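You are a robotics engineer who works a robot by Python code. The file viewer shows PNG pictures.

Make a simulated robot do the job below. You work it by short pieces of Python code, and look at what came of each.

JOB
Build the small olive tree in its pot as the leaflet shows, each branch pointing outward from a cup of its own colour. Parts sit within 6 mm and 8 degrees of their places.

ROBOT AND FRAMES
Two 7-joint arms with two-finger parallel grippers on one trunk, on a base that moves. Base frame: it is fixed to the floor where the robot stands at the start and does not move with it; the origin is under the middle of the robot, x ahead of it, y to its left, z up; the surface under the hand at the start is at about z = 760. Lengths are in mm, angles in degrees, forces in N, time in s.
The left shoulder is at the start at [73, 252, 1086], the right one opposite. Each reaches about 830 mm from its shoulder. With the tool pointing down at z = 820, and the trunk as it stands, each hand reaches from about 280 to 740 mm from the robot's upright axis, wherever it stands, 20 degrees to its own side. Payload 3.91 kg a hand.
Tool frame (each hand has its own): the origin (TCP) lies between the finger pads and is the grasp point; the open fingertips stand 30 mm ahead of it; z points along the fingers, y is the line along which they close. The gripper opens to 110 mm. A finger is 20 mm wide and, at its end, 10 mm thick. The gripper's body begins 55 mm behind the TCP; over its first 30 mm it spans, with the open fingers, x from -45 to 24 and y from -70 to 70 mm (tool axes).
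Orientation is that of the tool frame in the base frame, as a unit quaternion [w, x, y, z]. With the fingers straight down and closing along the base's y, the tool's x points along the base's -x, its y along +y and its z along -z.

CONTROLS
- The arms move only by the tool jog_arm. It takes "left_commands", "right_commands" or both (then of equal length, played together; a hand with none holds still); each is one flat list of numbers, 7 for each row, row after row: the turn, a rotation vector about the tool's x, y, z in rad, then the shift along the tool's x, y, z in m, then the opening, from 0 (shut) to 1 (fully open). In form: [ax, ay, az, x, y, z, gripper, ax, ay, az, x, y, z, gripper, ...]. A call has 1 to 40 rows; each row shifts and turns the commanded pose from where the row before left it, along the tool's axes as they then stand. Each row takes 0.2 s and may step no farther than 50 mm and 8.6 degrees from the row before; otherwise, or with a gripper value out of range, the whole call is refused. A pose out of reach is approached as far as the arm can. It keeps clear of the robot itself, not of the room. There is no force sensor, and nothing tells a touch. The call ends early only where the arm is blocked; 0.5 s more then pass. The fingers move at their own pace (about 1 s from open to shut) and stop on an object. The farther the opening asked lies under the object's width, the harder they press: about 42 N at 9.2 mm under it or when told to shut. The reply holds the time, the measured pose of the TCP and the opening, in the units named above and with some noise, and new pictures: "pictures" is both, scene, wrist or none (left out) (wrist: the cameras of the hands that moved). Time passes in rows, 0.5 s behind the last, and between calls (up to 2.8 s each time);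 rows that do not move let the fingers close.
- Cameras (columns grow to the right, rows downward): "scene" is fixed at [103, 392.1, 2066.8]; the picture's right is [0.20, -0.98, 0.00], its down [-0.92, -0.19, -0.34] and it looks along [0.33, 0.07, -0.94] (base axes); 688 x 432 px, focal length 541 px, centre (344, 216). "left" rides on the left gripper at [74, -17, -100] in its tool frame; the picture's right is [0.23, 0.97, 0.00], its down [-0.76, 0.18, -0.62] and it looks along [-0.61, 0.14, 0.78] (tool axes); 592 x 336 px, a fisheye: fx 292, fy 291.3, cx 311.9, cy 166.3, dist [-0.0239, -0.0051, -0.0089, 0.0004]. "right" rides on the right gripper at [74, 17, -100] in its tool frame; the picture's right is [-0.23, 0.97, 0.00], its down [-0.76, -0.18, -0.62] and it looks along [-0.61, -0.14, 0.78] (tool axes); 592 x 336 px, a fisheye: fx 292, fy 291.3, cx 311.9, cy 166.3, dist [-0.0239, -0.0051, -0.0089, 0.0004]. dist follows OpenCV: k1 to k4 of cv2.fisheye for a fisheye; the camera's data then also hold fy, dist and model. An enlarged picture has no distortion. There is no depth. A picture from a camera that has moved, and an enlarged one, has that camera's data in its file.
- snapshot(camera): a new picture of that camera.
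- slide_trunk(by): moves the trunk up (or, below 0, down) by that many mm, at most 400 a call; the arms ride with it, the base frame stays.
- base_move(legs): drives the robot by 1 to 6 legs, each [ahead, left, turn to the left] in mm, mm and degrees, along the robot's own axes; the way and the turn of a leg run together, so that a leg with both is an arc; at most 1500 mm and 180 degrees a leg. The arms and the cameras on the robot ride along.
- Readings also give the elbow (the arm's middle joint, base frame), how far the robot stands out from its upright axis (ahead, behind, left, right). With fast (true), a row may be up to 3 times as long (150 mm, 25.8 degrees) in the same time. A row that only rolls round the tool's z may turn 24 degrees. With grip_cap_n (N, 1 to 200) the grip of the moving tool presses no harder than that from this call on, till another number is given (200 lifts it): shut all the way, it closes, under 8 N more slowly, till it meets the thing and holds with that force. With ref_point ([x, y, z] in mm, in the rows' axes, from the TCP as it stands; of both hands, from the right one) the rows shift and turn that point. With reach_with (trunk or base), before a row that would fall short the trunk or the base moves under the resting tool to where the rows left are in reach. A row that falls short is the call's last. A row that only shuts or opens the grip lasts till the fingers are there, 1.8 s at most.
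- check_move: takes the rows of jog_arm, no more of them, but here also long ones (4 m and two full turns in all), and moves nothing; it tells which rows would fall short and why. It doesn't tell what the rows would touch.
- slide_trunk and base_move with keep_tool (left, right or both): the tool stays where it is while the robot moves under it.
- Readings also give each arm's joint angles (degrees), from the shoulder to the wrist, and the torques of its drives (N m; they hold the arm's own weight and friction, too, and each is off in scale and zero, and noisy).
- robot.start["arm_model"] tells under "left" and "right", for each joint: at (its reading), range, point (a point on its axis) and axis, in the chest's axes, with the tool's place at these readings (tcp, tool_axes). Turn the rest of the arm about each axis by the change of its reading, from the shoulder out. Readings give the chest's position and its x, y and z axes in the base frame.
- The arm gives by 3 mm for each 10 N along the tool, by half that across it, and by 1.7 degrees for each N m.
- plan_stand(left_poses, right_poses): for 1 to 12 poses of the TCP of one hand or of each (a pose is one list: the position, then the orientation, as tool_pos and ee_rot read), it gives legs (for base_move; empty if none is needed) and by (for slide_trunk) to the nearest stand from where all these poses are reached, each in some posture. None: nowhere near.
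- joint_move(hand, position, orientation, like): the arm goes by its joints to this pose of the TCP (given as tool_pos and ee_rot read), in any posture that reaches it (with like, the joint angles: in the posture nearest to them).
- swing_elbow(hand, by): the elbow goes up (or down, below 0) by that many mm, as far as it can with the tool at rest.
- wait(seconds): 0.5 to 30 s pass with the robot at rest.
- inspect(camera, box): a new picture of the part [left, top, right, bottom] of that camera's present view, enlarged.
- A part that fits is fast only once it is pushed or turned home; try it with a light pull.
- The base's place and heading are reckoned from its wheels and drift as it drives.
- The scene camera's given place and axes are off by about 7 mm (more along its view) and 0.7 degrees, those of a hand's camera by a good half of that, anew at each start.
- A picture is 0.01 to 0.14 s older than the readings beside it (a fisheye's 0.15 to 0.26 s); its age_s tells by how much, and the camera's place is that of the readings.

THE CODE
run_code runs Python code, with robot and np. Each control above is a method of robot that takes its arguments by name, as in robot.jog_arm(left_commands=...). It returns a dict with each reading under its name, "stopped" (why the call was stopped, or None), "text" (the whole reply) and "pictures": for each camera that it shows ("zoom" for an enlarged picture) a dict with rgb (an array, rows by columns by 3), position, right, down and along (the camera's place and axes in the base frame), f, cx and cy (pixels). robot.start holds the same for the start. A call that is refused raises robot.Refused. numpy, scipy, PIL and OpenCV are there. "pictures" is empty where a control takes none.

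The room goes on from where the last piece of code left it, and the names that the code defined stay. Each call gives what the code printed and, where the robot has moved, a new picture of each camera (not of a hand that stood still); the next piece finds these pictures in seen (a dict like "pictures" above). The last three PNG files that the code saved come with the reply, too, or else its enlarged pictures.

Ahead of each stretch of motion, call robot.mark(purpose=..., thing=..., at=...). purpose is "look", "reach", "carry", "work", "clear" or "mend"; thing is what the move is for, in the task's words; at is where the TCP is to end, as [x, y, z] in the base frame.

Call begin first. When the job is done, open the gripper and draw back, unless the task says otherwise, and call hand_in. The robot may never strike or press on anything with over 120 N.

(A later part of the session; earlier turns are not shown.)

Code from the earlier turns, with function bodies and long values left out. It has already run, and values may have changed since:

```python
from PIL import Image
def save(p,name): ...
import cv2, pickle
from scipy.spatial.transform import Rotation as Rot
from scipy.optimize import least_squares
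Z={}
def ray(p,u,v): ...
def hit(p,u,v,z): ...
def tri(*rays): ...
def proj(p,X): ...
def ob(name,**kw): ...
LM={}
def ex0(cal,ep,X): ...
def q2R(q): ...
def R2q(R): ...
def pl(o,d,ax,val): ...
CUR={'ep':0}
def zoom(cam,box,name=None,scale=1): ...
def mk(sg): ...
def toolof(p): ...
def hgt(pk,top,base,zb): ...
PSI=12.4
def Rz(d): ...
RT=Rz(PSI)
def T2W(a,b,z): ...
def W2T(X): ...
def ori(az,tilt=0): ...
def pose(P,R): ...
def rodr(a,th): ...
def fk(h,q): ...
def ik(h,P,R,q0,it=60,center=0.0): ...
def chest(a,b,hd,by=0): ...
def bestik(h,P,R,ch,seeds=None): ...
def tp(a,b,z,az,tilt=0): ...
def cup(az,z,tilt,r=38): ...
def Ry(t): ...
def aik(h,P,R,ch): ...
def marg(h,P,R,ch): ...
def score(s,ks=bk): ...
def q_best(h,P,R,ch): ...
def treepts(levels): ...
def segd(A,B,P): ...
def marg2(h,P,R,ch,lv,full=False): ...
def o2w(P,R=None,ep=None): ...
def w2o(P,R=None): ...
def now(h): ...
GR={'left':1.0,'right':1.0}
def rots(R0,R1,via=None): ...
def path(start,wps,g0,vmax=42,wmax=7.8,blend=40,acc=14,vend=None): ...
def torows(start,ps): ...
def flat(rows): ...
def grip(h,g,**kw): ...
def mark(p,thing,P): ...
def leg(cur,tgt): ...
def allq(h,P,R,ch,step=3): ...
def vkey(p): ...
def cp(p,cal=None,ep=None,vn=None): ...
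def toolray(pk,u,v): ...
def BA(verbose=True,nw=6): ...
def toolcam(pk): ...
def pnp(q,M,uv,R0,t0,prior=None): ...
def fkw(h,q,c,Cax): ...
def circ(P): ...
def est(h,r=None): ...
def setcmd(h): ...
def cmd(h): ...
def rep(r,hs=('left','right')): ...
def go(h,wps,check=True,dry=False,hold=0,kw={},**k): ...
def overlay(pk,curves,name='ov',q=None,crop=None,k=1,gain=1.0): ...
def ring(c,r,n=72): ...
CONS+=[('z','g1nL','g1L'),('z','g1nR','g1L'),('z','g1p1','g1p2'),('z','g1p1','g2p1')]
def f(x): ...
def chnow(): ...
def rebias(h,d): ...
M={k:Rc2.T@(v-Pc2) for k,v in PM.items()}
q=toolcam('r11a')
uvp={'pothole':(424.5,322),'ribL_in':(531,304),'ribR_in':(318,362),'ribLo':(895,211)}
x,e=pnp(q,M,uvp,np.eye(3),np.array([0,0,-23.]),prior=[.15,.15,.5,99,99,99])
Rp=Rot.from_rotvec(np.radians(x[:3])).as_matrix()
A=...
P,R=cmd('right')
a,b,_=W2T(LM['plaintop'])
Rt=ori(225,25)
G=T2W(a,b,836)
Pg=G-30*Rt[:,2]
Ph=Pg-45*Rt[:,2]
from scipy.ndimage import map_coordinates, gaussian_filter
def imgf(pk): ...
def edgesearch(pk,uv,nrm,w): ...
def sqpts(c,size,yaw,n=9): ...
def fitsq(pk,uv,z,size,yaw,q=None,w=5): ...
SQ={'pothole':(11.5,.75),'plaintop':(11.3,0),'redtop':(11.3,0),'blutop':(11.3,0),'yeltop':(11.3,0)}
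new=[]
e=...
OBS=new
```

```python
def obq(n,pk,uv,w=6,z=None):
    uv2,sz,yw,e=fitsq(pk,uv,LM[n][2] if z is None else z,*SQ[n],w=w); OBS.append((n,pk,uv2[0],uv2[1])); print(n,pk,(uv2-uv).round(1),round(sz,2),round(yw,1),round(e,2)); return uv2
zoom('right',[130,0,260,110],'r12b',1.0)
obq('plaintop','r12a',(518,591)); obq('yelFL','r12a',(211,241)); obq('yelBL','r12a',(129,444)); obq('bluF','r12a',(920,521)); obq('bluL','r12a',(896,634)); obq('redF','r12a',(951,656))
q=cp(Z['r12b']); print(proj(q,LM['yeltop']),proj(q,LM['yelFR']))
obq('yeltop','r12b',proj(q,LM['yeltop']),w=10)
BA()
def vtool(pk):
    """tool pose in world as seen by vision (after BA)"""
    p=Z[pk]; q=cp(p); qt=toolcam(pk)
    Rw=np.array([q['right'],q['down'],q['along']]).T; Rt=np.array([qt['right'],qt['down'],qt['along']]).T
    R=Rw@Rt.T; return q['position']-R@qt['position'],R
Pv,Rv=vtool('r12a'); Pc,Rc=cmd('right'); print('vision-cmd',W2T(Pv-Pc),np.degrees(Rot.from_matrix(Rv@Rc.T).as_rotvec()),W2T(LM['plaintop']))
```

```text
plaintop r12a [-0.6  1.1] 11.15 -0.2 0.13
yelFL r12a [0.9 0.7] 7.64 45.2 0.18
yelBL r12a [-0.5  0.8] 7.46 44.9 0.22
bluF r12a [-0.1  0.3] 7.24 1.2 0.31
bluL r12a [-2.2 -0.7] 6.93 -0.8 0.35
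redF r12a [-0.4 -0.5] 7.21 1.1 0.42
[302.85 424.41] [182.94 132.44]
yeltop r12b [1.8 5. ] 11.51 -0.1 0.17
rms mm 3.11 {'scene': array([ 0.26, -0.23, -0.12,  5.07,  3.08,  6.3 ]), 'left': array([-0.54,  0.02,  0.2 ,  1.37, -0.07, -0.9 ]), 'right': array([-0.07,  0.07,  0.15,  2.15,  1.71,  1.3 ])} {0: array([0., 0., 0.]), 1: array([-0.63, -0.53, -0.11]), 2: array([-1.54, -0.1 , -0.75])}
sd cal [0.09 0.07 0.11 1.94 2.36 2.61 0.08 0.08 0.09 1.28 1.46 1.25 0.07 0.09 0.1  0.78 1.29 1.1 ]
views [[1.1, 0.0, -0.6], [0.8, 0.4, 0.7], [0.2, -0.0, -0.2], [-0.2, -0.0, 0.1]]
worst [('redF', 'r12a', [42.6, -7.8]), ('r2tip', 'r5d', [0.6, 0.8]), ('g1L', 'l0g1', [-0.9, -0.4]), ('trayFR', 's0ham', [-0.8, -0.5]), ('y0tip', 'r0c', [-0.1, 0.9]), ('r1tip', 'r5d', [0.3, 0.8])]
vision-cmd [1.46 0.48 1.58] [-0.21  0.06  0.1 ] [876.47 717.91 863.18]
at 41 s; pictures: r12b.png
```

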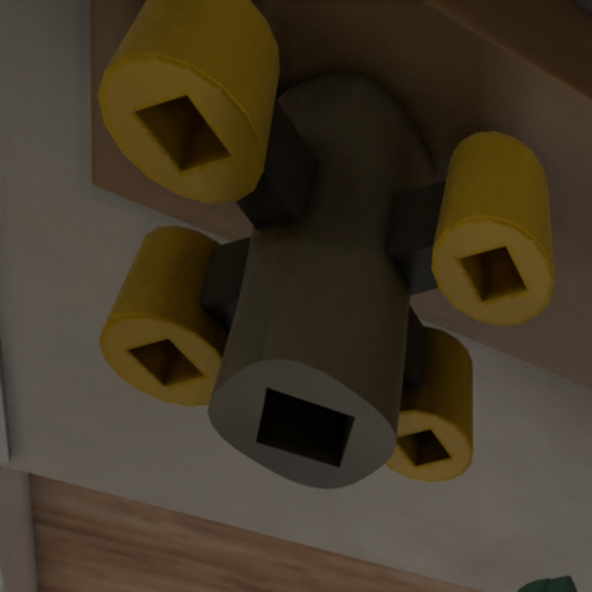

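```python
OBS=[(('redR',)+o[1:] if (o[0]=='redF' and o[1]=='r12a') else o) for o in OBS]
obq('yelFR','r12b',(183,133)); SQ['yelBR']=(7.5,45); LM['yelBR']=LM['yelFR']+LM['yelBL']-LM['yelFL']; obq('yelBR','r12b',(165,362)); obq('yelBR','s0tr2',(829,146)); CONS.append(('z','yelBR','yelFR'))
BA()
y0=pl(*ray(toolcam('r11a'),489,662),2,10.3)[1]; print('grip centre y',y0)
for zt in (26,28,30): print(zt,[pl(*toolray('r2a',*uv),2,zt) for uv in [(335,441),(384,558),(699,363)]])
Pv,Rv=vtool('r12a'); Pc,Rc=cmd('right'); print('vision-cmd',W2T(Pv-Pc)); rebias('right',Pv-Pc)
a,b,zt=W2T(LM['plaintop']); print(a,b,zt)
Rt=ori(225,25); G=T2W(a,b,zt-27); Pg=G-Rt@np.array([-1,y0,30])
mark('reach','plain trunk piece',Pg)
r=go('right',[(Pg,Rt,0.38)],vmax=20,wmax=4)
r=grip('right',0.0)
zoom('right',[220,10,400,200],'r13a',1.7)
```

```text
yelFR r12b [0.3 0.9] 7.64 45.0 0.11
yelBR r12b [1.1 0.7] 7.6 45.2 0.09
yelBR s0tr2 [-0.3  1. ] 7.68 45.0 0.13
rms mm 0.29 {'scene': array([ 0.27, -0.21, -0.11,  4.64,  3.14,  6.38]), 'left': array([-0.54,  0.01,  0.21,  1.46, -0.05, -0.84]), 'right': array([-0.09,  0.06,  0.16,  2.22,  1.6 ,  1.25])} {0: array([0., 0., 0.]), 1: array([-0.62, -0.62, -0.11]), 2: array([-1.36, -0.16, -0.76])}
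sd cal [0.09 0.07 0.11 1.93 2.34 2.6  0.08 0.08 0.09 1.28 1.46 1.25 0.06 0.09 0.09 0.78 1.29 1.09]
views [[1.1, 0.0, -0.7], [0.8, 0.4, 0.8], [0.1, 0.0, -0.2], [-0.2, -0.1, 0.1]]
worst [('r2tip', 'r5d', [0.7, 0.9]), ('r1tip', 'r5d', [0.4, 0.9]), ('trayFR', 's0ham', [-0.8, -0.5]), ('g1L', 'l0g1', [-0.9, -0.3]), ('y0tip', 'r0c', [-0.1, 0.9]), ('g1nL', 'l0g1', [0.6, 0.5])]
grip centre y -1.3566360284738863
26 [array([ 10.77, -26.27,  26.  ]), array([ -8.95, -26.2 ,  26.  ]), array([10.63, 23.  , 26.  ])]
28 [array([  9.8 , -26.98,  28.  ]), array([-10.23, -26.92,  28.  ]), array([ 9.66, 23.06, 28.  ])]
30 [array([  8.84, -27.7 ,  30.  ]), array([-11.5 , -27.63,  30.  ]), array([ 8.7 , 23.13, 30.  ])]
vision-cmd [1.45 0.5  1.63]
876.5759508117011 717.785562715056 863.2245679911393
4 rows
t 42.5 stopped None chest [77.4, 731.3, 1225.7]
right cmdtip [874.98 718.1  835.8 ] cam/rd/fk-cmd [-2.6  0.1 -1. ] [-2.8 -0.4 -0.5] [-2.7 -0.3 -0.5] rot [-0.29  0.02  0.09] w 41.9 
   q [84.4, 27.1, -85.5, 70.1, 66.5, -54.2, 16.0] elb [ 625.  414. 1104.] tq [18.02, 0.95, 7.61, 1.31, 0.15, 0.18, 0.0]
t 43.0 stopped None chest [77.4, 731.3, 1225.7]
right cmdtip [874.98 718.1  835.8 ] cam/rd/fk-cmd [-1.8 -1.5  1.5] [-1.2 -1.6 -0.2] [-2.5 -0.3  0. ] rot [-0.23  0.08  0.07] w 27.0 
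   q [84.4, 27.1, -85.4, 70.1, 66.5, -54.3, 16.0] elb [ 624.  414. 1106.] tq [17.47, 0.39, 7.56, 2.23, 0.15, -0.05, 0.08]
at 43 s; pictures: scene, right, r13a.png
```

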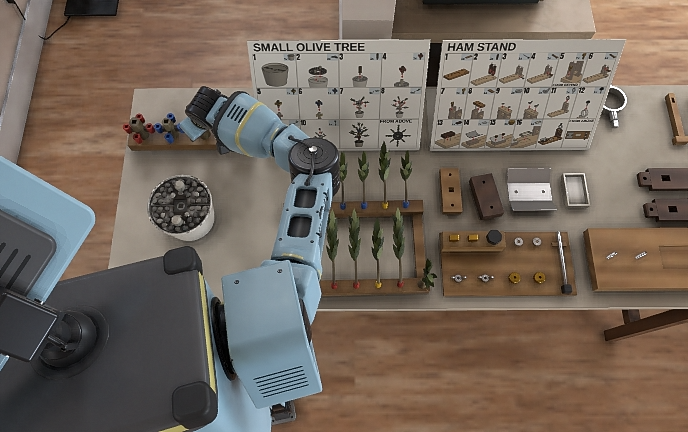

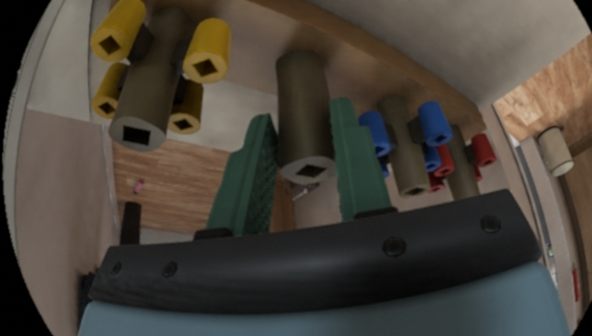

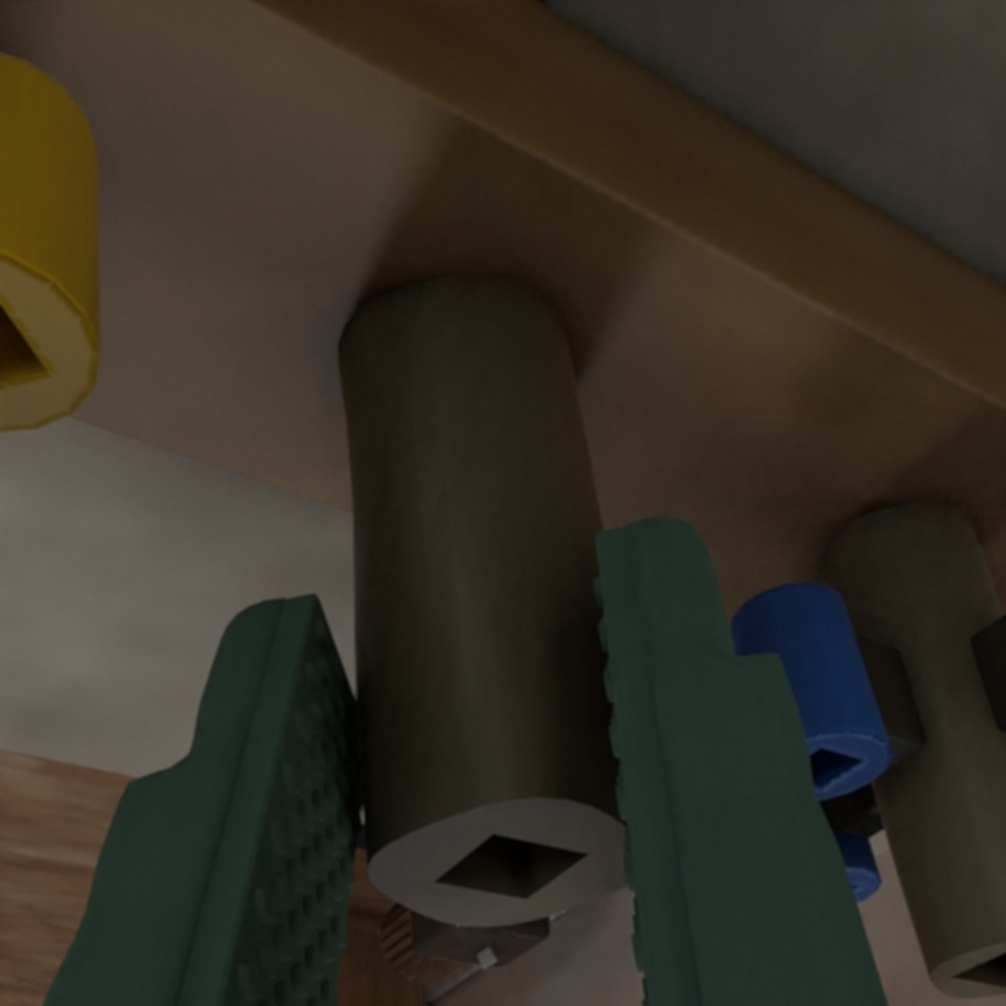

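```python
obq('plaintop','r13a',(512,866))
OBS.pop()
P,R=cmd('right'); Pa=P+T2W(-1.8,-0.6,0)   # actual, as read
TOP=R.T@(LM['plaintop']-Pa); print('top in tool',TOP)
Rn=Rz(0.7)@R; tgt=LM['pothole']+[0,0,70+30]; Pn=tgt-Rn@TOP
mark('carry','plain trunk piece',Pn-[0,0,30])
r=go('right',[(P+[0,0,32],R,0,10),(P+T2W(-40,0,135),R,0,60),(Pn+[0,0,45],Rn,0,35),(Pn,Rn,0)],hold=3)
zoom('right',[230,0,370,110],'r14a',1.7)
zoom('right',[260,130,360,210],'r14b',1.2)
print(proj(cp(dict(robot.snapshot(camera='left')['pictures']['left'],cam='left',ep=2)),LM['pothole']))
zoom('left',[55,45,100,90],'l14a',1.5)
```

```text
plaintop r13a [-1.9  2.2] 11.59 0.0 0.19
top in tool [-13.95  -2.21   6.25]
16 rows
t 46.3 stopped None chest [78.5, 730.3, 1226.8]
right cmdtip [648.48 742.96 926.23] cam/rd/fk-cmd [-0.7  1.8 -0.6] [-2.1  2.6 -0.9] [-1.3  0.8 -0.3] rot [-0.13 -0.09 -0.16] w 27.0 
   q [87.9, 34.4, -88.6, 123.7, 50.9, -78.0, 59.9] elb [ 622.  374. 1130.] tq [13.73, 0.97, 7.86, 2.14, -0.12, -0.02, -0.08]
[79.99 64.64]
at 46 s; pictures: scene, right, r14a.png, r14b.png, l14a.png
```

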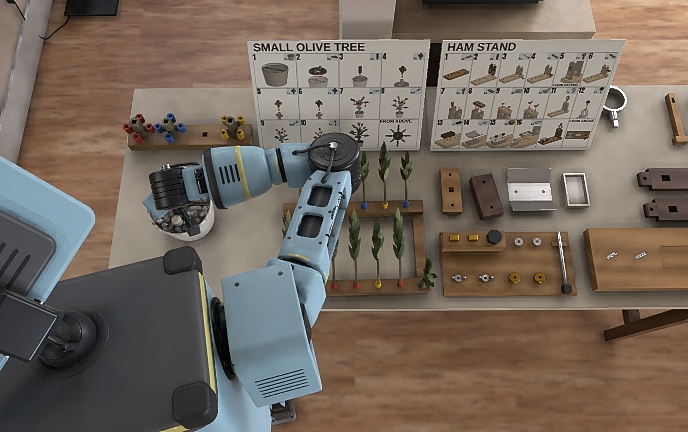

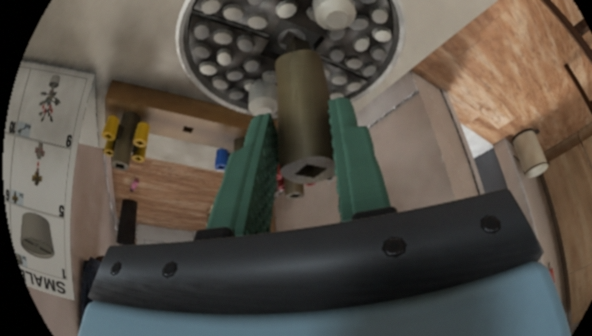

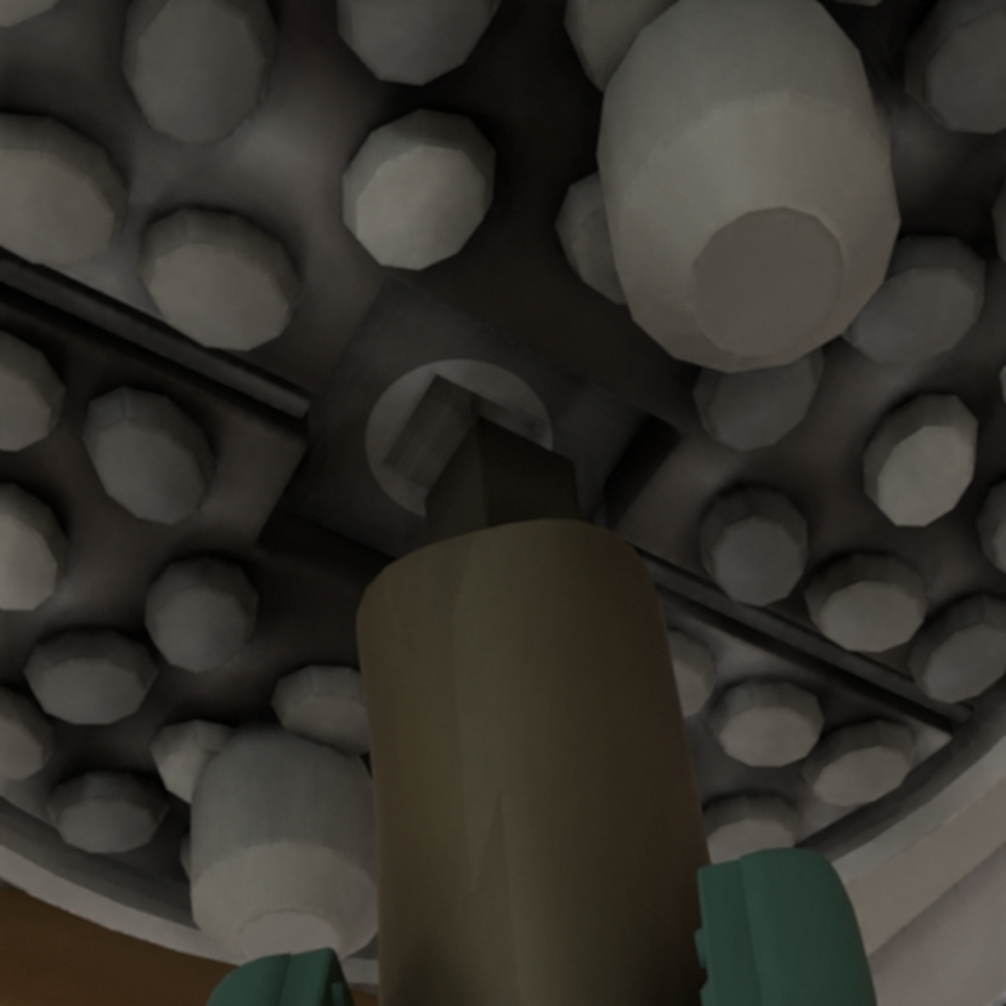

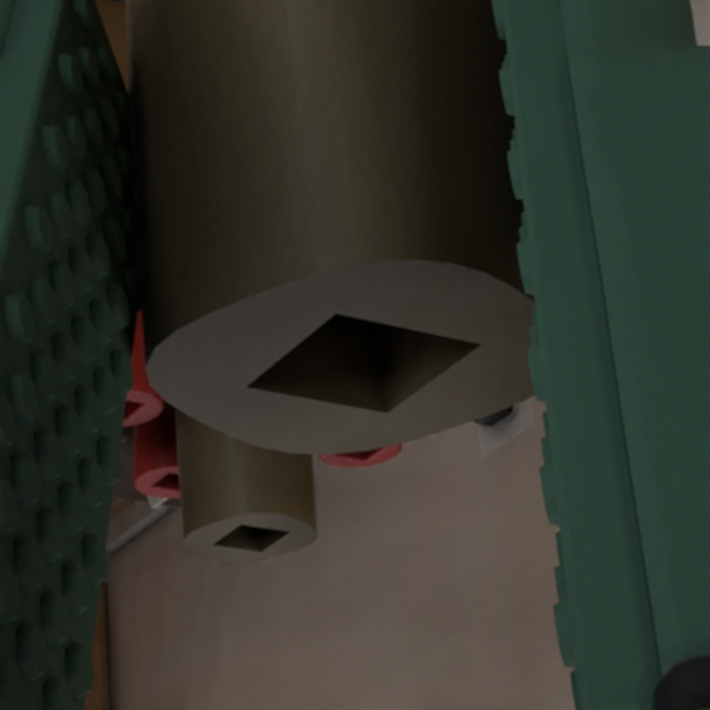

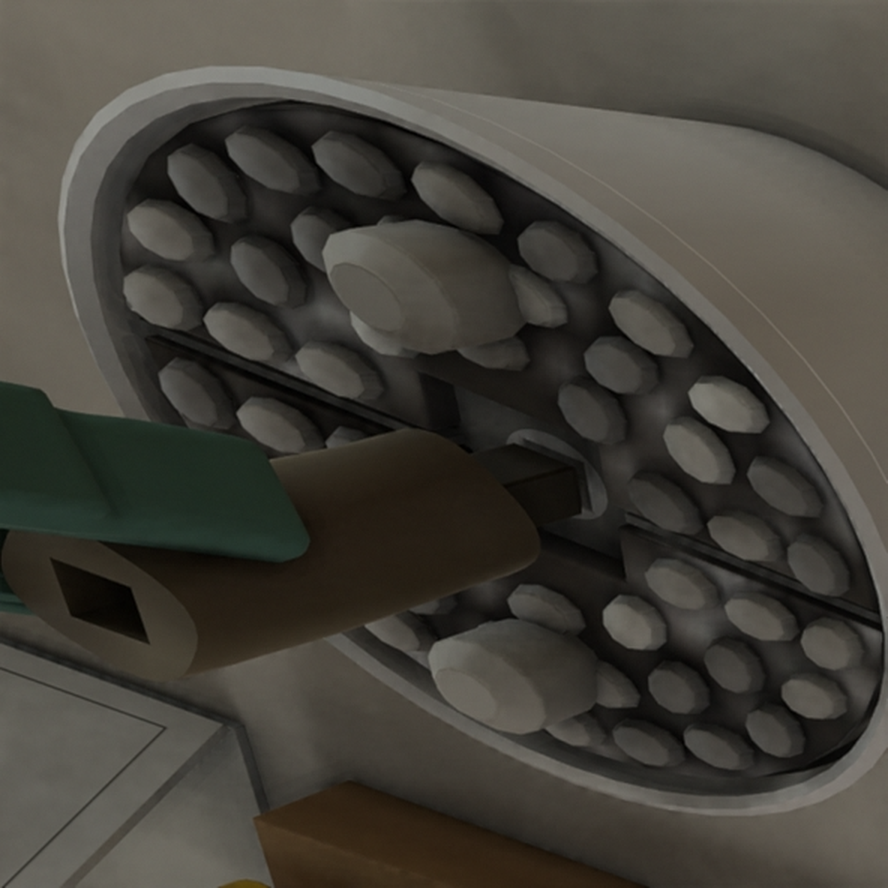

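```python
def zoomg(cam,box,name,scale=1.5,gain=None):
    z=zoom(cam,box,None,scale); Z[name]=z
    a=np.asarray(z['rgb']).astype(float); g=gain or min(4,200/np.percentile(a.max(2),97)); a=255*np.clip(a*g/255,0,1)**0.85
    im=Image.fromarray(a.astype(np.uint8)); im.resize((int(round(im.width*scale)),int(round(im.height*scale))),Image.LANCZOS).save(name+'.png'); return z
def raw(cam):
    p=dict(robot.snapshot(camera=cam)['pictures'][cam]); p['cam']=cam; p['ep']=CUR['ep']; return p
def look(cam,X,half,name,scale=1.5,gain=None):
    """enlarge the part around world point X, half = half width in px of the plain picture"""
    p=raw(cam); u,v=proj(cp(p),X); H,W=p['rgb'].shape[:2]
    box=[max(0,round(u-half)),max(0,round(v-half)),min(W,round(u+half)),min(H,round(v+half))]
    return zoomg(cam,box,name,scale,gain)
look('right',LM['pothole']+[0,0,6],22,'r14c'); look('left',LM['pothole']+[0,0,6],9,'l14c')
```

```text
at 46 s; pictures: r14c.png, l14c.png
```

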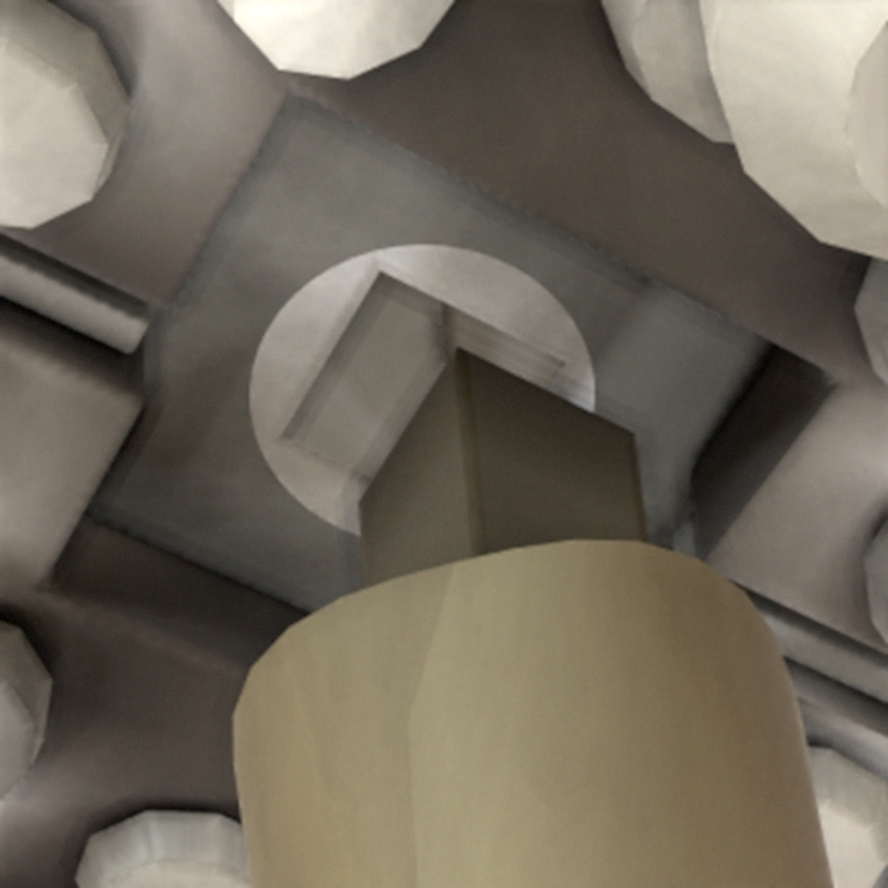

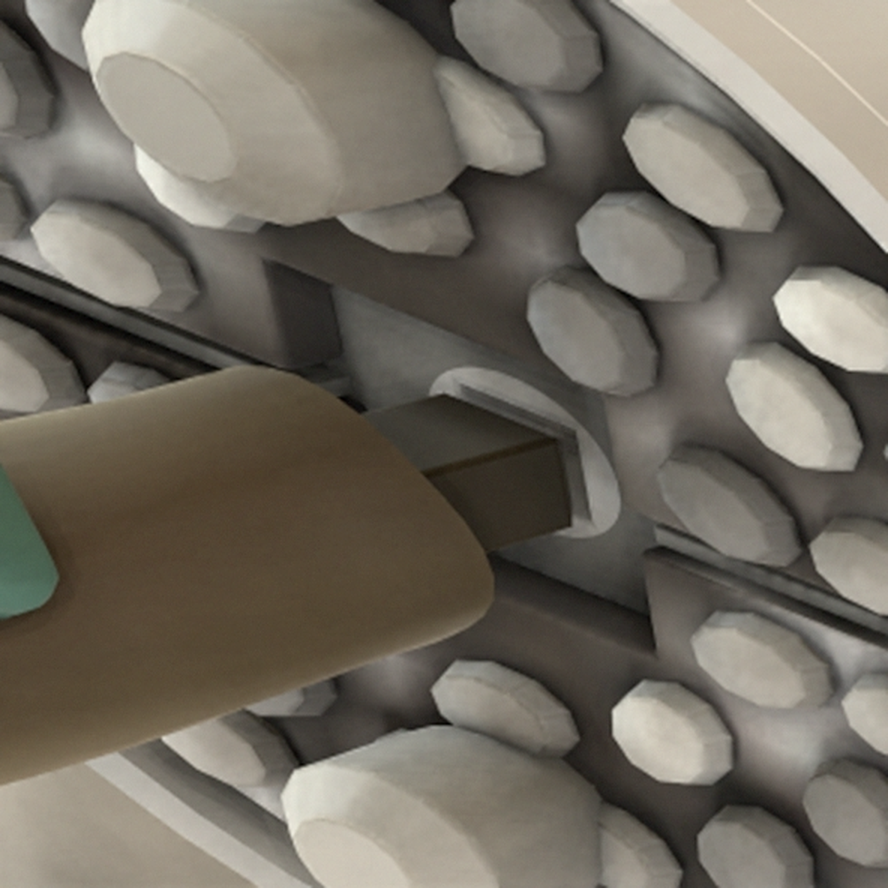

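```python
def corner(c,size,yaw,k): return np.array(c)+Rz(PSI+yaw)@np.array([k[0]*size/2,k[1]*size/2,0])
def pegfit(hole,hs,hy,views,ps0,dz0):
    cams={}
    for pk,(H,Pg) in views.items():
        q=cp(Z[pk]); X=np.array([corner(hole,hs,hy,k) for k in H]); U=np.array(list(H.values()),float)
        def sh(x): q2=dict(q); q2['position']=q['position']+x[0]*q['right']+x[1]*q['down']; return q2
        s=least_squares(lambda x:(proj(sh(x),X)-U).ravel(),[0,0]); cams[pk]=sh(s.x); print(pk,'shift',s.x,'res',s.fun.round(1))
    def f(x):
        r=[]
        for pk,(H,Pg) in views.items():
            q=cams[pk]; X=np.array([corner(hole+RT@x[:3],x[3],hy+x[4],k) for k in Pg]); sc=np.linalg.norm(hole-q['position'])/(q['f']*q['scale'])
            r.append(((proj(q,X)-np.array(list(Pg.values()),float))*sc).ravel())
        return np.concatenate(r)
    s=least_squares(f,[0,0,dz0,ps0,0]); print('peg-hole (a,b,z), size, yaw',s.x,'res',s.fun.round(2)); return s.x
x=pegfit(LM['pothole'],11.3,0.7,{'r14c':({(-1,-1):(381,272),(1,-1):(282,437),(-1,1):(567,364)},{(-1,-1):(459,345),(1,-1):(359,503),(-1,1):(636,434)}),
 'l14c':({(-1,1):(576,432),(-1,-1):(456,383),(1,1):(593,524)},{(-1,1):(559,438),(-1,-1):(443,393),(1,1):(572,527)})},10.4,6)
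```

```text
r14c shift [ 0.95 -0.49] res [ 0.8  1.8  2.7 -1.6 -3.5 -0.2]
l14c shift [-0.97 -1.21] res [-1.8 -0.2  4.2  2.5 -2.5 -2.4]
peg-hole (a,b,z), size, yaw [-2.22  2.94  6.   11.08 -0.36] res [ 0.07 -0.1  -0.   -0.15  0.11 -0.14 -0.38  0.22  0.13 -0.07  0.14  0.15]
at 46 s; pictures: none, as the robot has not moved
```

```python
def shifted(pk,x): q=cp(Z[pk]); q['position']=q['position']+x[0]*q['right']+x[1]*q['down']; return q
qr=shifted('r14b',[0.95,-0.49]); ql=shifted('l14a',[-0.97,-1.21])
u1,sz,yw,e=fitsq('r14b',(364,363),LM['pothole'][2]+100,11.4,0.7,q=qr,w=8); print(u1,sz,yw,e)
u2,sz,yw,e=fitsq('l14a',(100,600),LM['pothole'][2]+100,11.4,0.7,q=ql,w=6); print(u2,sz,yw,e)
X,e=tri(ray(qr,*u1),ray(ql,*u2)); print(W2T(X-LM['pothole']),e)
print(pl(*ray(toolcam('r14b'),*u1),2,6.25),pl(*ray(toolcam('r13a'),510.1,868.2),2,6.25))
Pc,Rc=cmd('right'); print('cmd top',W2T(Pc+Rc@TOP-LM['pothole']))
```

```text
[362.45 365.8 ] 11.403340890561944 0.7053070332870595 0.10324715722377868
[100.1  601.15] 11.373728167346538 0.5962626762617658 0.09175725515223059
[-2.59  2.62 99.72] [0.14, 0.14]
[-14.5   -1.56   6.25] [-14.44  -1.53   6.25]
cmd top [  0.   0. 100.]
at 46 s; pictures: none, as the robot has not moved
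```

```python
def nudge(d,yaw=0,hold=3,h='right',g=None,about=None,**k):
    P,R=cmd(h); M=Rz(yaw); A=P if about is None else about
    return go(h,[(A+M@(P-A)+T2W(*d),M@R,GR[h] if g is None else g)],check=False,hold=hold,**k)
r=nudge((2.25,-2.9,-3.5),0.3,about=LM['pothole'])
look('right',LM['pothole']+[0,0,6],22,'r15c'); look('left',LM['pothole']+[0,0,6],9,'l15c')
```

```text
4 rows
t 47.2 stopped None chest [78.4, 730.3, 1226.8]
right cmdtip [650.73 740.04 922.73] cam/rd/fk-cmd [-2.1  1.6 -2.4] [-1.2  1.3 -2.1] [-0.6  0.7 -1.2] rot [-0.18 -0.06 -0.03] w 27.0 
   q [87.5, 35.1, -88.8, 123.3, 50.7, -77.0, 58.7] elb [ 621.  369. 1127.] tq [13.91, -0.05, 7.98, 2.0, -0.24, -0.09, 0.02]
at 47 s; pictures: scene, right, r15c.png, l15c.png
```

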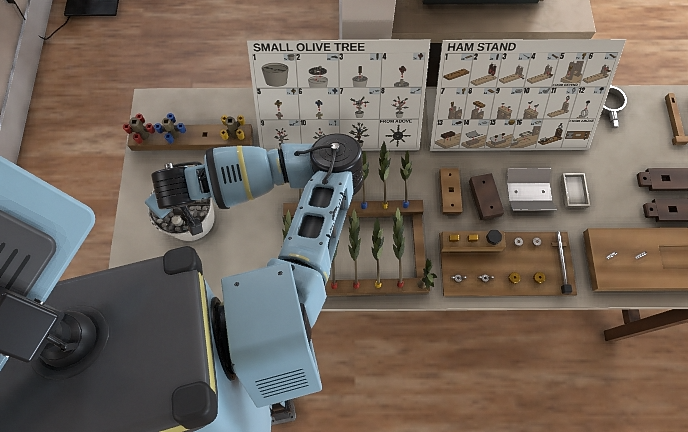

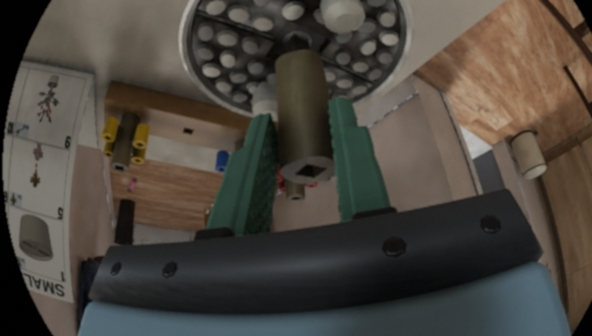

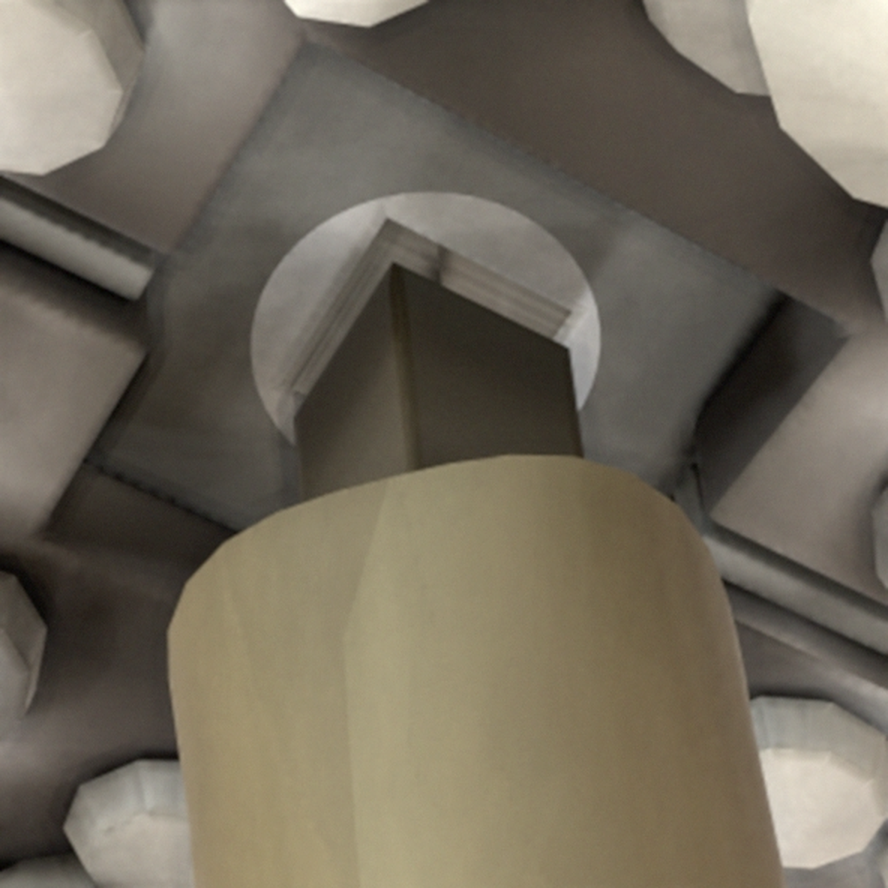

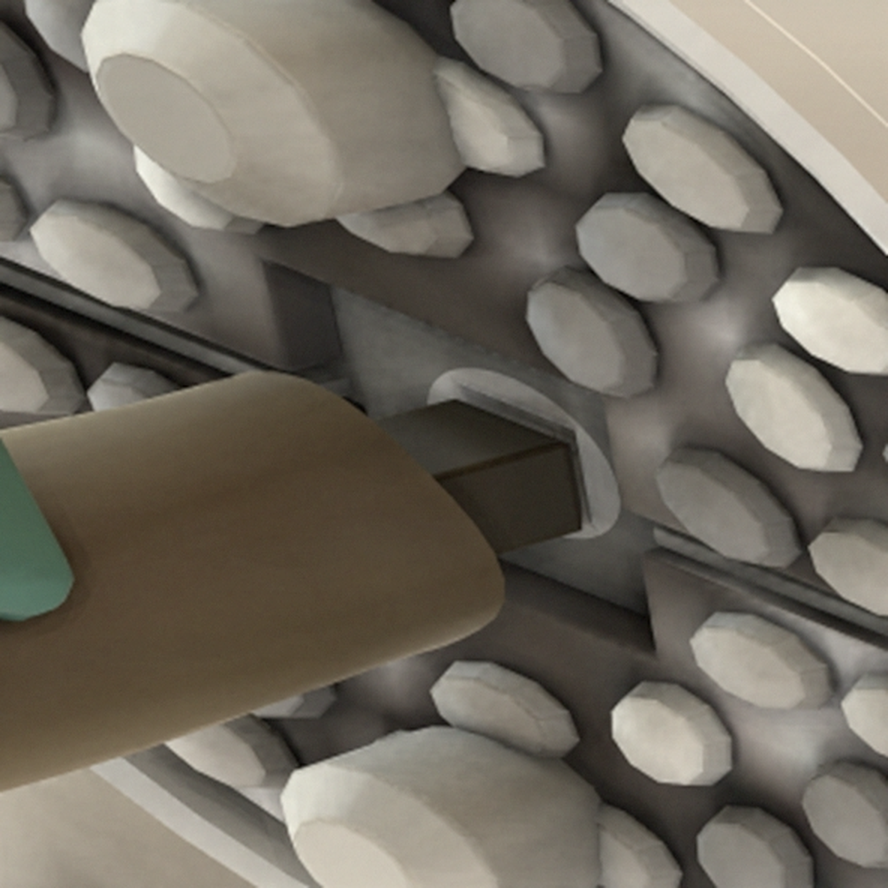

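```python
x=pegfit(LM['pothole'],11.5,0.7,{'r15c':({(-1,-1):(387,219),(1,-1):(284,390),(-1,1):(574,312)},{(-1,-1):(393,262),(1,-1):(294,420),(-1,1):(571,349)}),
 'l15c':({(-1,1):(575,433),(-1,-1):(455,384),(1,1):(592,525)},{(-1,1):(569,443),(-1,-1):(454,399),(1,1):(582,531)})},11,3)
```

```text
r15c shift [0.67 1.99] res [ 1.7  2.6  0.6 -4.8 -2.3  2.1]
l15c shift [-0.84 -1.27] res [-1.2 -0.4  2.8  1.5 -1.7 -1.1]
peg-hole (a,b,z), size, yaw [ 0.62  0.55  1.61 11.1   0.04] res [ 0.12 -0.09  0.02 -0.2   0.02 -0.04 -0.42  0.17  0.13 -0.1   0.19  0.19]
at 47 s; pictures: none, as the robot has not moved
```

```python
P,R=cmd('right')
r=go('right',[(P+T2W(-0.6,-0.55,0),R,0,1),(P+T2W(-0.6,-0.55,-5),R,0)],check=False,hold=2,vmax=3,wmax=1)
look('right',LM['pothole']+[0,0,6],22,'r16c'); look('left',LM['pothole']+[0,0,6],9,'l16c')
```

```text
4 rows
t 48.1 stopped None chest [78.5, 730.3, 1226.8]
right cmdtip [650.13 739.49 917.73] cam/rd/fk-cmd [-1.4  2.3 -1.6] [-1.9  1.8 -2. ] [-1.   0.8 -0.4] rot [-0.13 -0.08  0.08] w 27.0 
   q [87.0, 35.2, -89.1, 123.3, 50.0, -76.6, 58.8] elb [ 621.  369. 1123.] tq [13.06, 0.39, 7.65, 1.96, -0.21, -0.13, 0.05]
at 48 s; pictures: scene, right, r16c.png, l16c.png
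```

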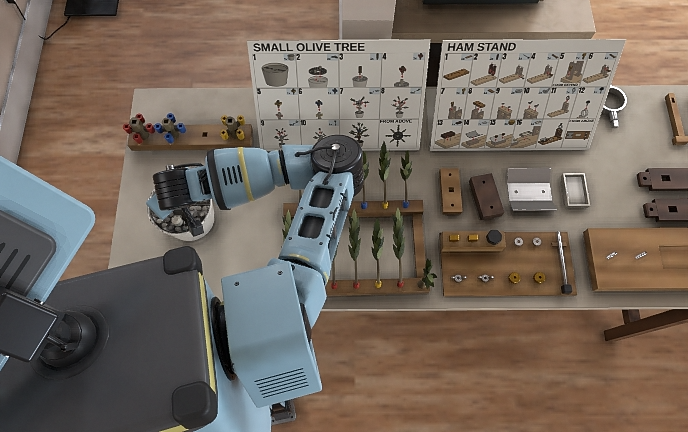

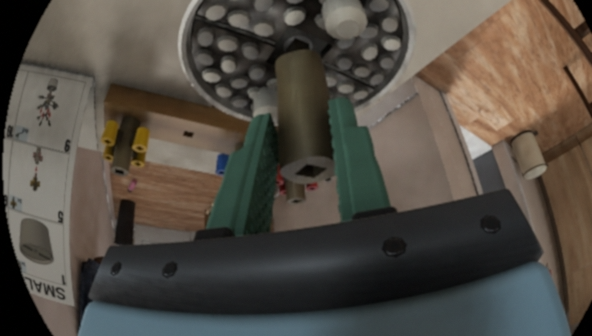

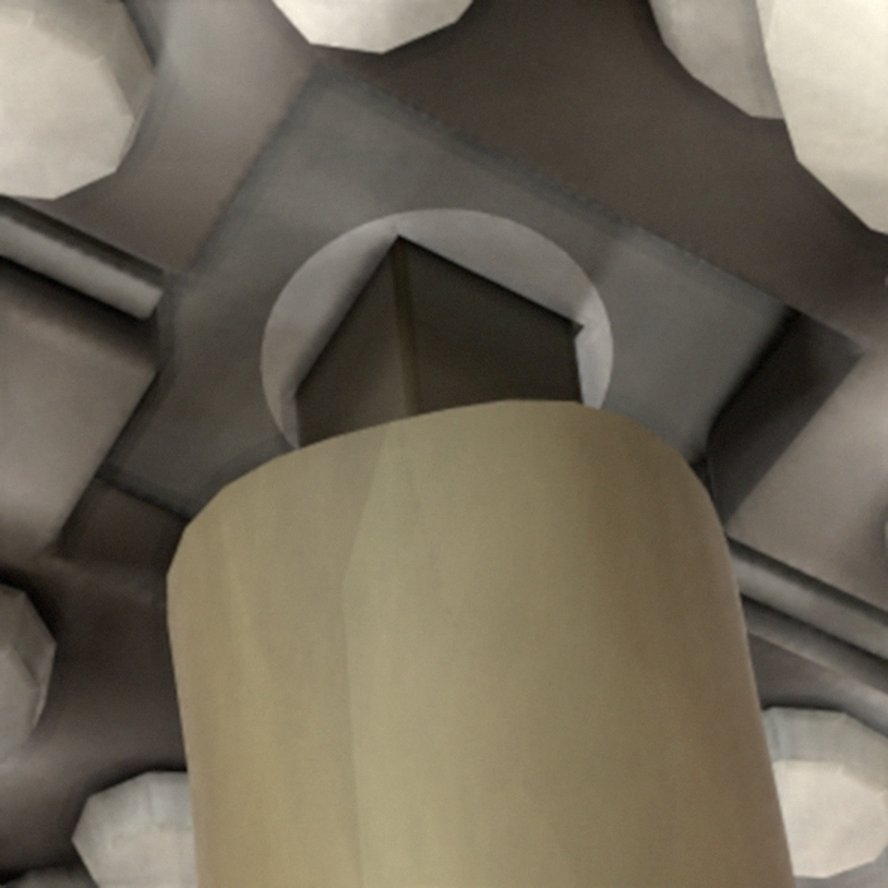

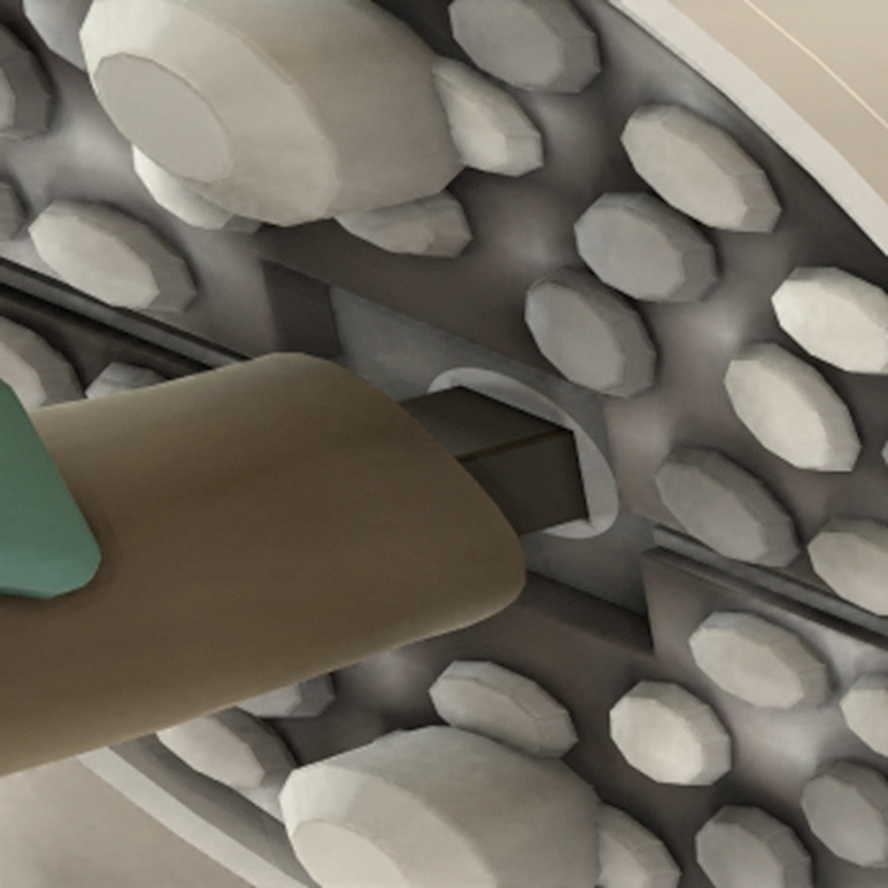

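```python
r=nudge((0,0,-25),hold=2,vmax=8,wmax=1)
look('right',LM['pothole']+[0,0,6],30,'r17c'); zoomg('left',[55,45,100,90],'l17a')
```

```text
6 rows
t 49.4 stopped None chest [77.1, 731.3, 1225.9]
right cmdtip [650.13 739.49 892.73] cam/rd/fk-cmd [-2.4  1.3  3.3] [-4.1  1.   1.9] [-1.9  1.3  2.6] rot [ 0.54 -0.31  0.1 ] w 27.0 
   q [85.2, 35.5, -91.1, 122.2, 46.7, -73.8, 59.0] elb [ 617.  365. 1119.] tq [9.34, 2.6, 4.21, 0.71, 0.59, -1.26, -0.08]
at 49 s; pictures: scene, right, r17c.png, l17a.png
```

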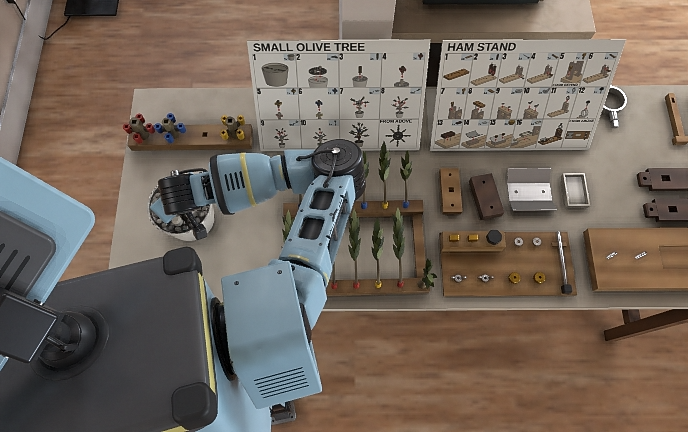

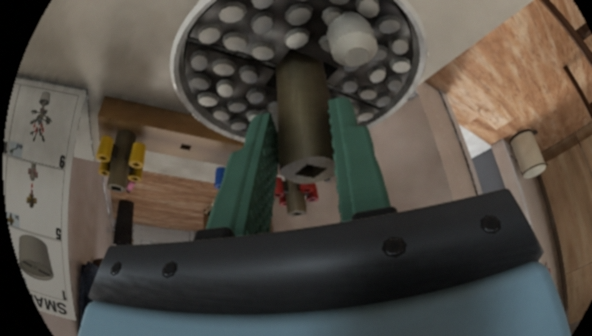

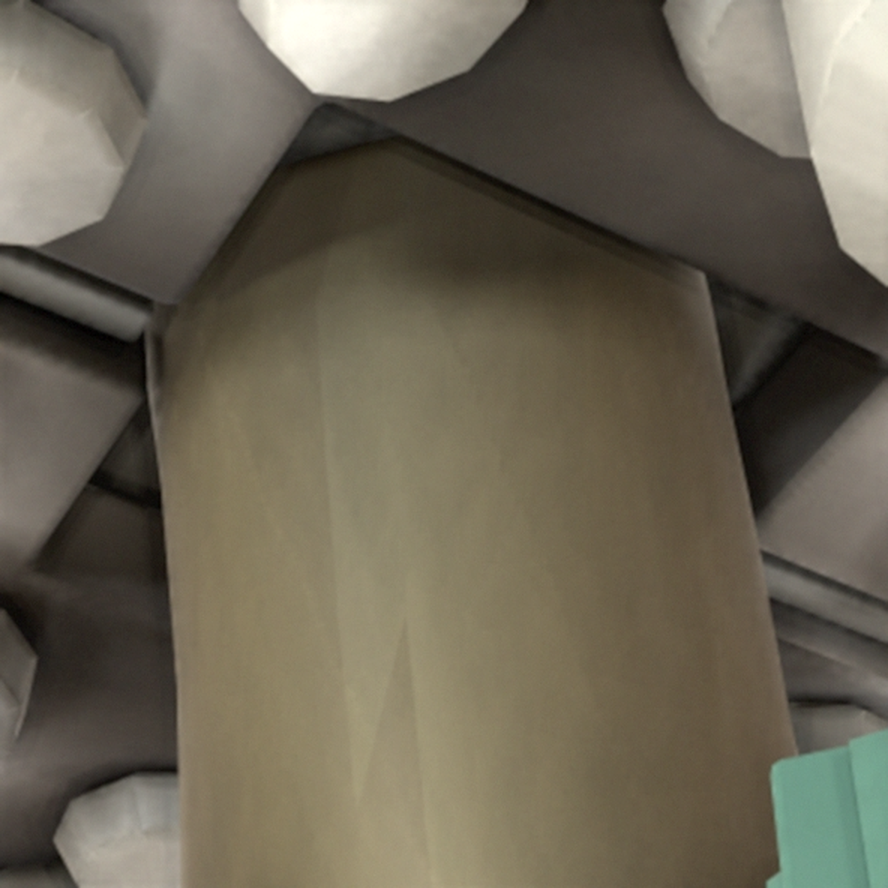

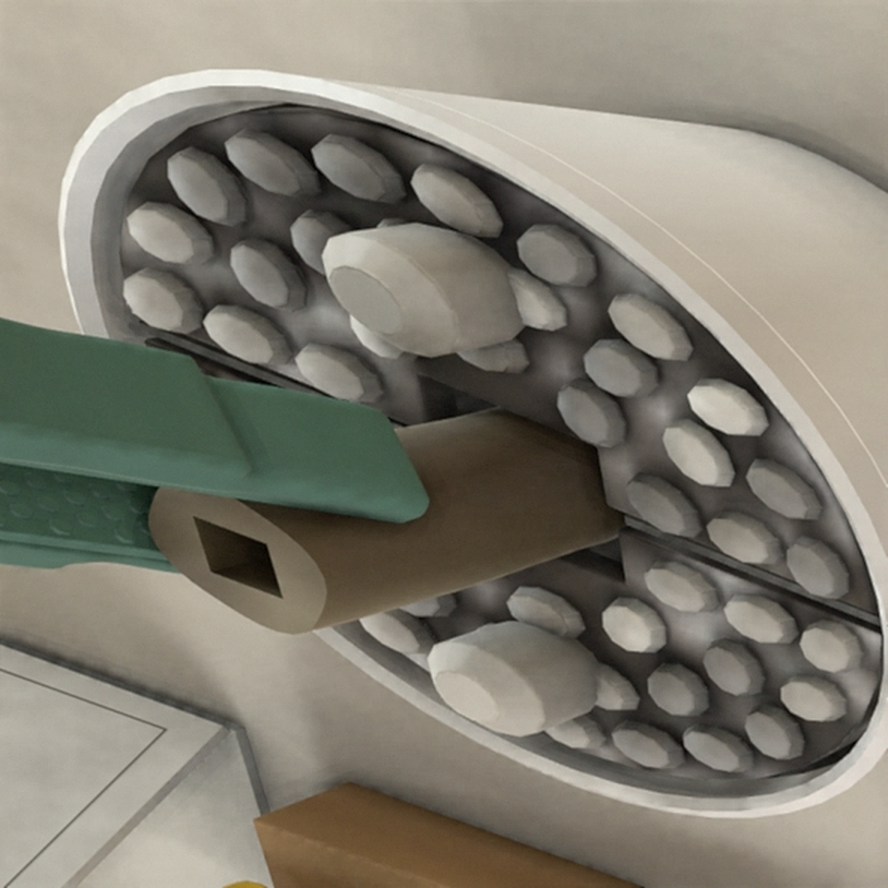

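```python
def onaxis(q,uv,base):
    o,d=ray(q,*uv); X,e=tri((o,d),(np.array(base),np.array([0,0,1.]))); return X[2]-base[2],2*e[0]
def align(pk,ref,qref,box):
    """camera for pk = reference camera, corrected by the image shift of a still patch"""
    g=lambda k:cv2.cvtColor(np.asarray(Z[k]['rgb']),cv2.COLOR_RGB2GRAY).astype(np.float32)[box[1]:box[3],box[0]:box[2]]
    w=cv2.createHanningWindow((box[2]-box[0],box[3]-box[1]),cv2.CV_32F)
    (dx,dy),_=cv2.phaseCorrelate(g(ref),g(pk),w); q=dict(qref); q['cx']+=dx; q['cy']+=dy; print('shift',round(dx,2),round(dy,2)); return q
q=align('l17a','l14a',ql,(370,180,590,520))
u,sz,yw,e=fitsq('l17a',(238,557),LM['pothole'][2]+70,11.4,0.7,q=q,w=6); print(u,sz,yw,e,onaxis(q,u,LM['pothole']))
mark('work','plain trunk piece',cmd('right')[0]+[0,0,6])
r=nudge((0,0,6.0),hold=2)
zoomg('left',[55,45,100,90],'l18a'); q=align('l18a','l14a',ql,(370,180,590,520))
u,sz,yw,e=fitsq('l18a',(238,557),LM['pothole'][2]+70,11.4,0.7,q=q,w=14); print(u,sz,yw,e,onaxis(q,u,LM['pothole']))
```

```text
shift -0.05 1.62
[237.98 557.39] 11.310608969031936 0.8893877394812466 0.1438078541725046 (np.float64(70.46430524924676), 1.52)
4 rows
t 50.3 stopped None chest [78.0, 732.3, 1227.3]
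right cmdtip [650.13 739.49 898.73] cam/rd/fk-cmd [-2.5  0.7 -2.7] [-3.8  1.3 -3.8] [-1.2  2.2 -1.3] rot [0.16 0.05 0.09] w 27.0 
   q [85.4, 35.3, -91.0, 122.1, 47.2, -74.2, 59.0] elb [ 619.  368. 1114.] tq [12.75, 1.0, 7.79, 2.08, 0.04, -0.75, -0.08]
shift -0.36 -0.34
[238.54 556.35] 11.340783807320554 0.909225747923948 0.10166443567327967 (np.float64(70.59514724195242), 1.2)
at 50 s; pictures: scene, l18a.png
```

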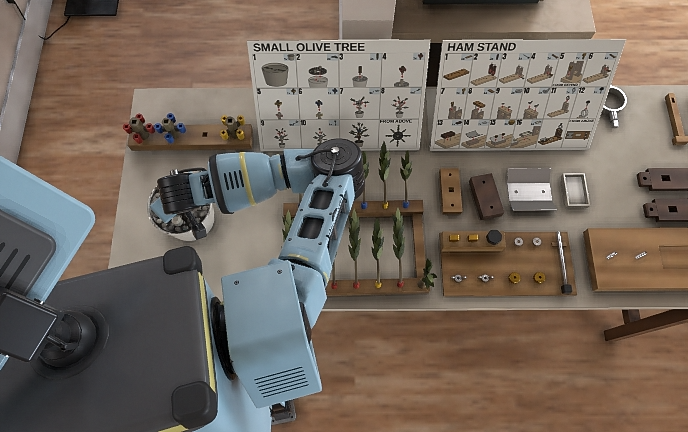

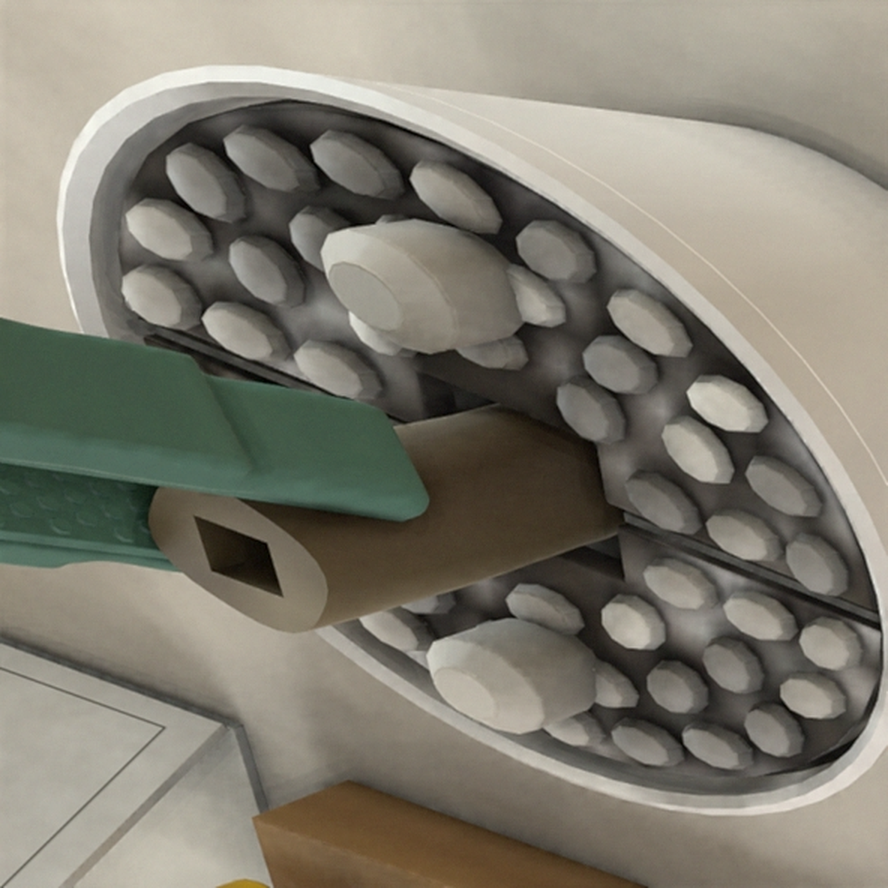

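```python
r=nudge((0,0,2.5),hold=2)
zoomg('left',[55,45,100,90],'l19a'); q=align('l19a','l14a',ql,(370,180,590,520))
u,sz,yw,e=fitsq('l19a',(238,557),LM['pothole'][2]+70,11.4,0.7,q=q,w=14); print(u,sz,yw,e,onaxis(q,u,LM['pothole']))
```

```text
3 rows
t 51.0 stopped None chest [77.9, 732.2, 1227.4]
right cmdtip [650.13 739.49 901.23] cam/rd/fk-cmd [-2.1  1.9 -3.3] [-2.2  2.2 -3.4] [-1.5  2.5 -1.1] rot [0.12 0.06 0.11] w 27.0 
   q [85.6, 35.3, -90.8, 122.3, 47.5, -74.4, 58.9] elb [ 619.  366. 1115.] tq [13.41, 1.59, 7.45, 2.48, -0.09, -0.71, -0.09]
shift -0.22 -0.24
[225.79 559.83] 11.42571829544032 0.9536611352468098 0.10464603448282696 (np.float64(73.05951592385543), 1.24)
at 51 s; pictures: scene, l19a.png
```

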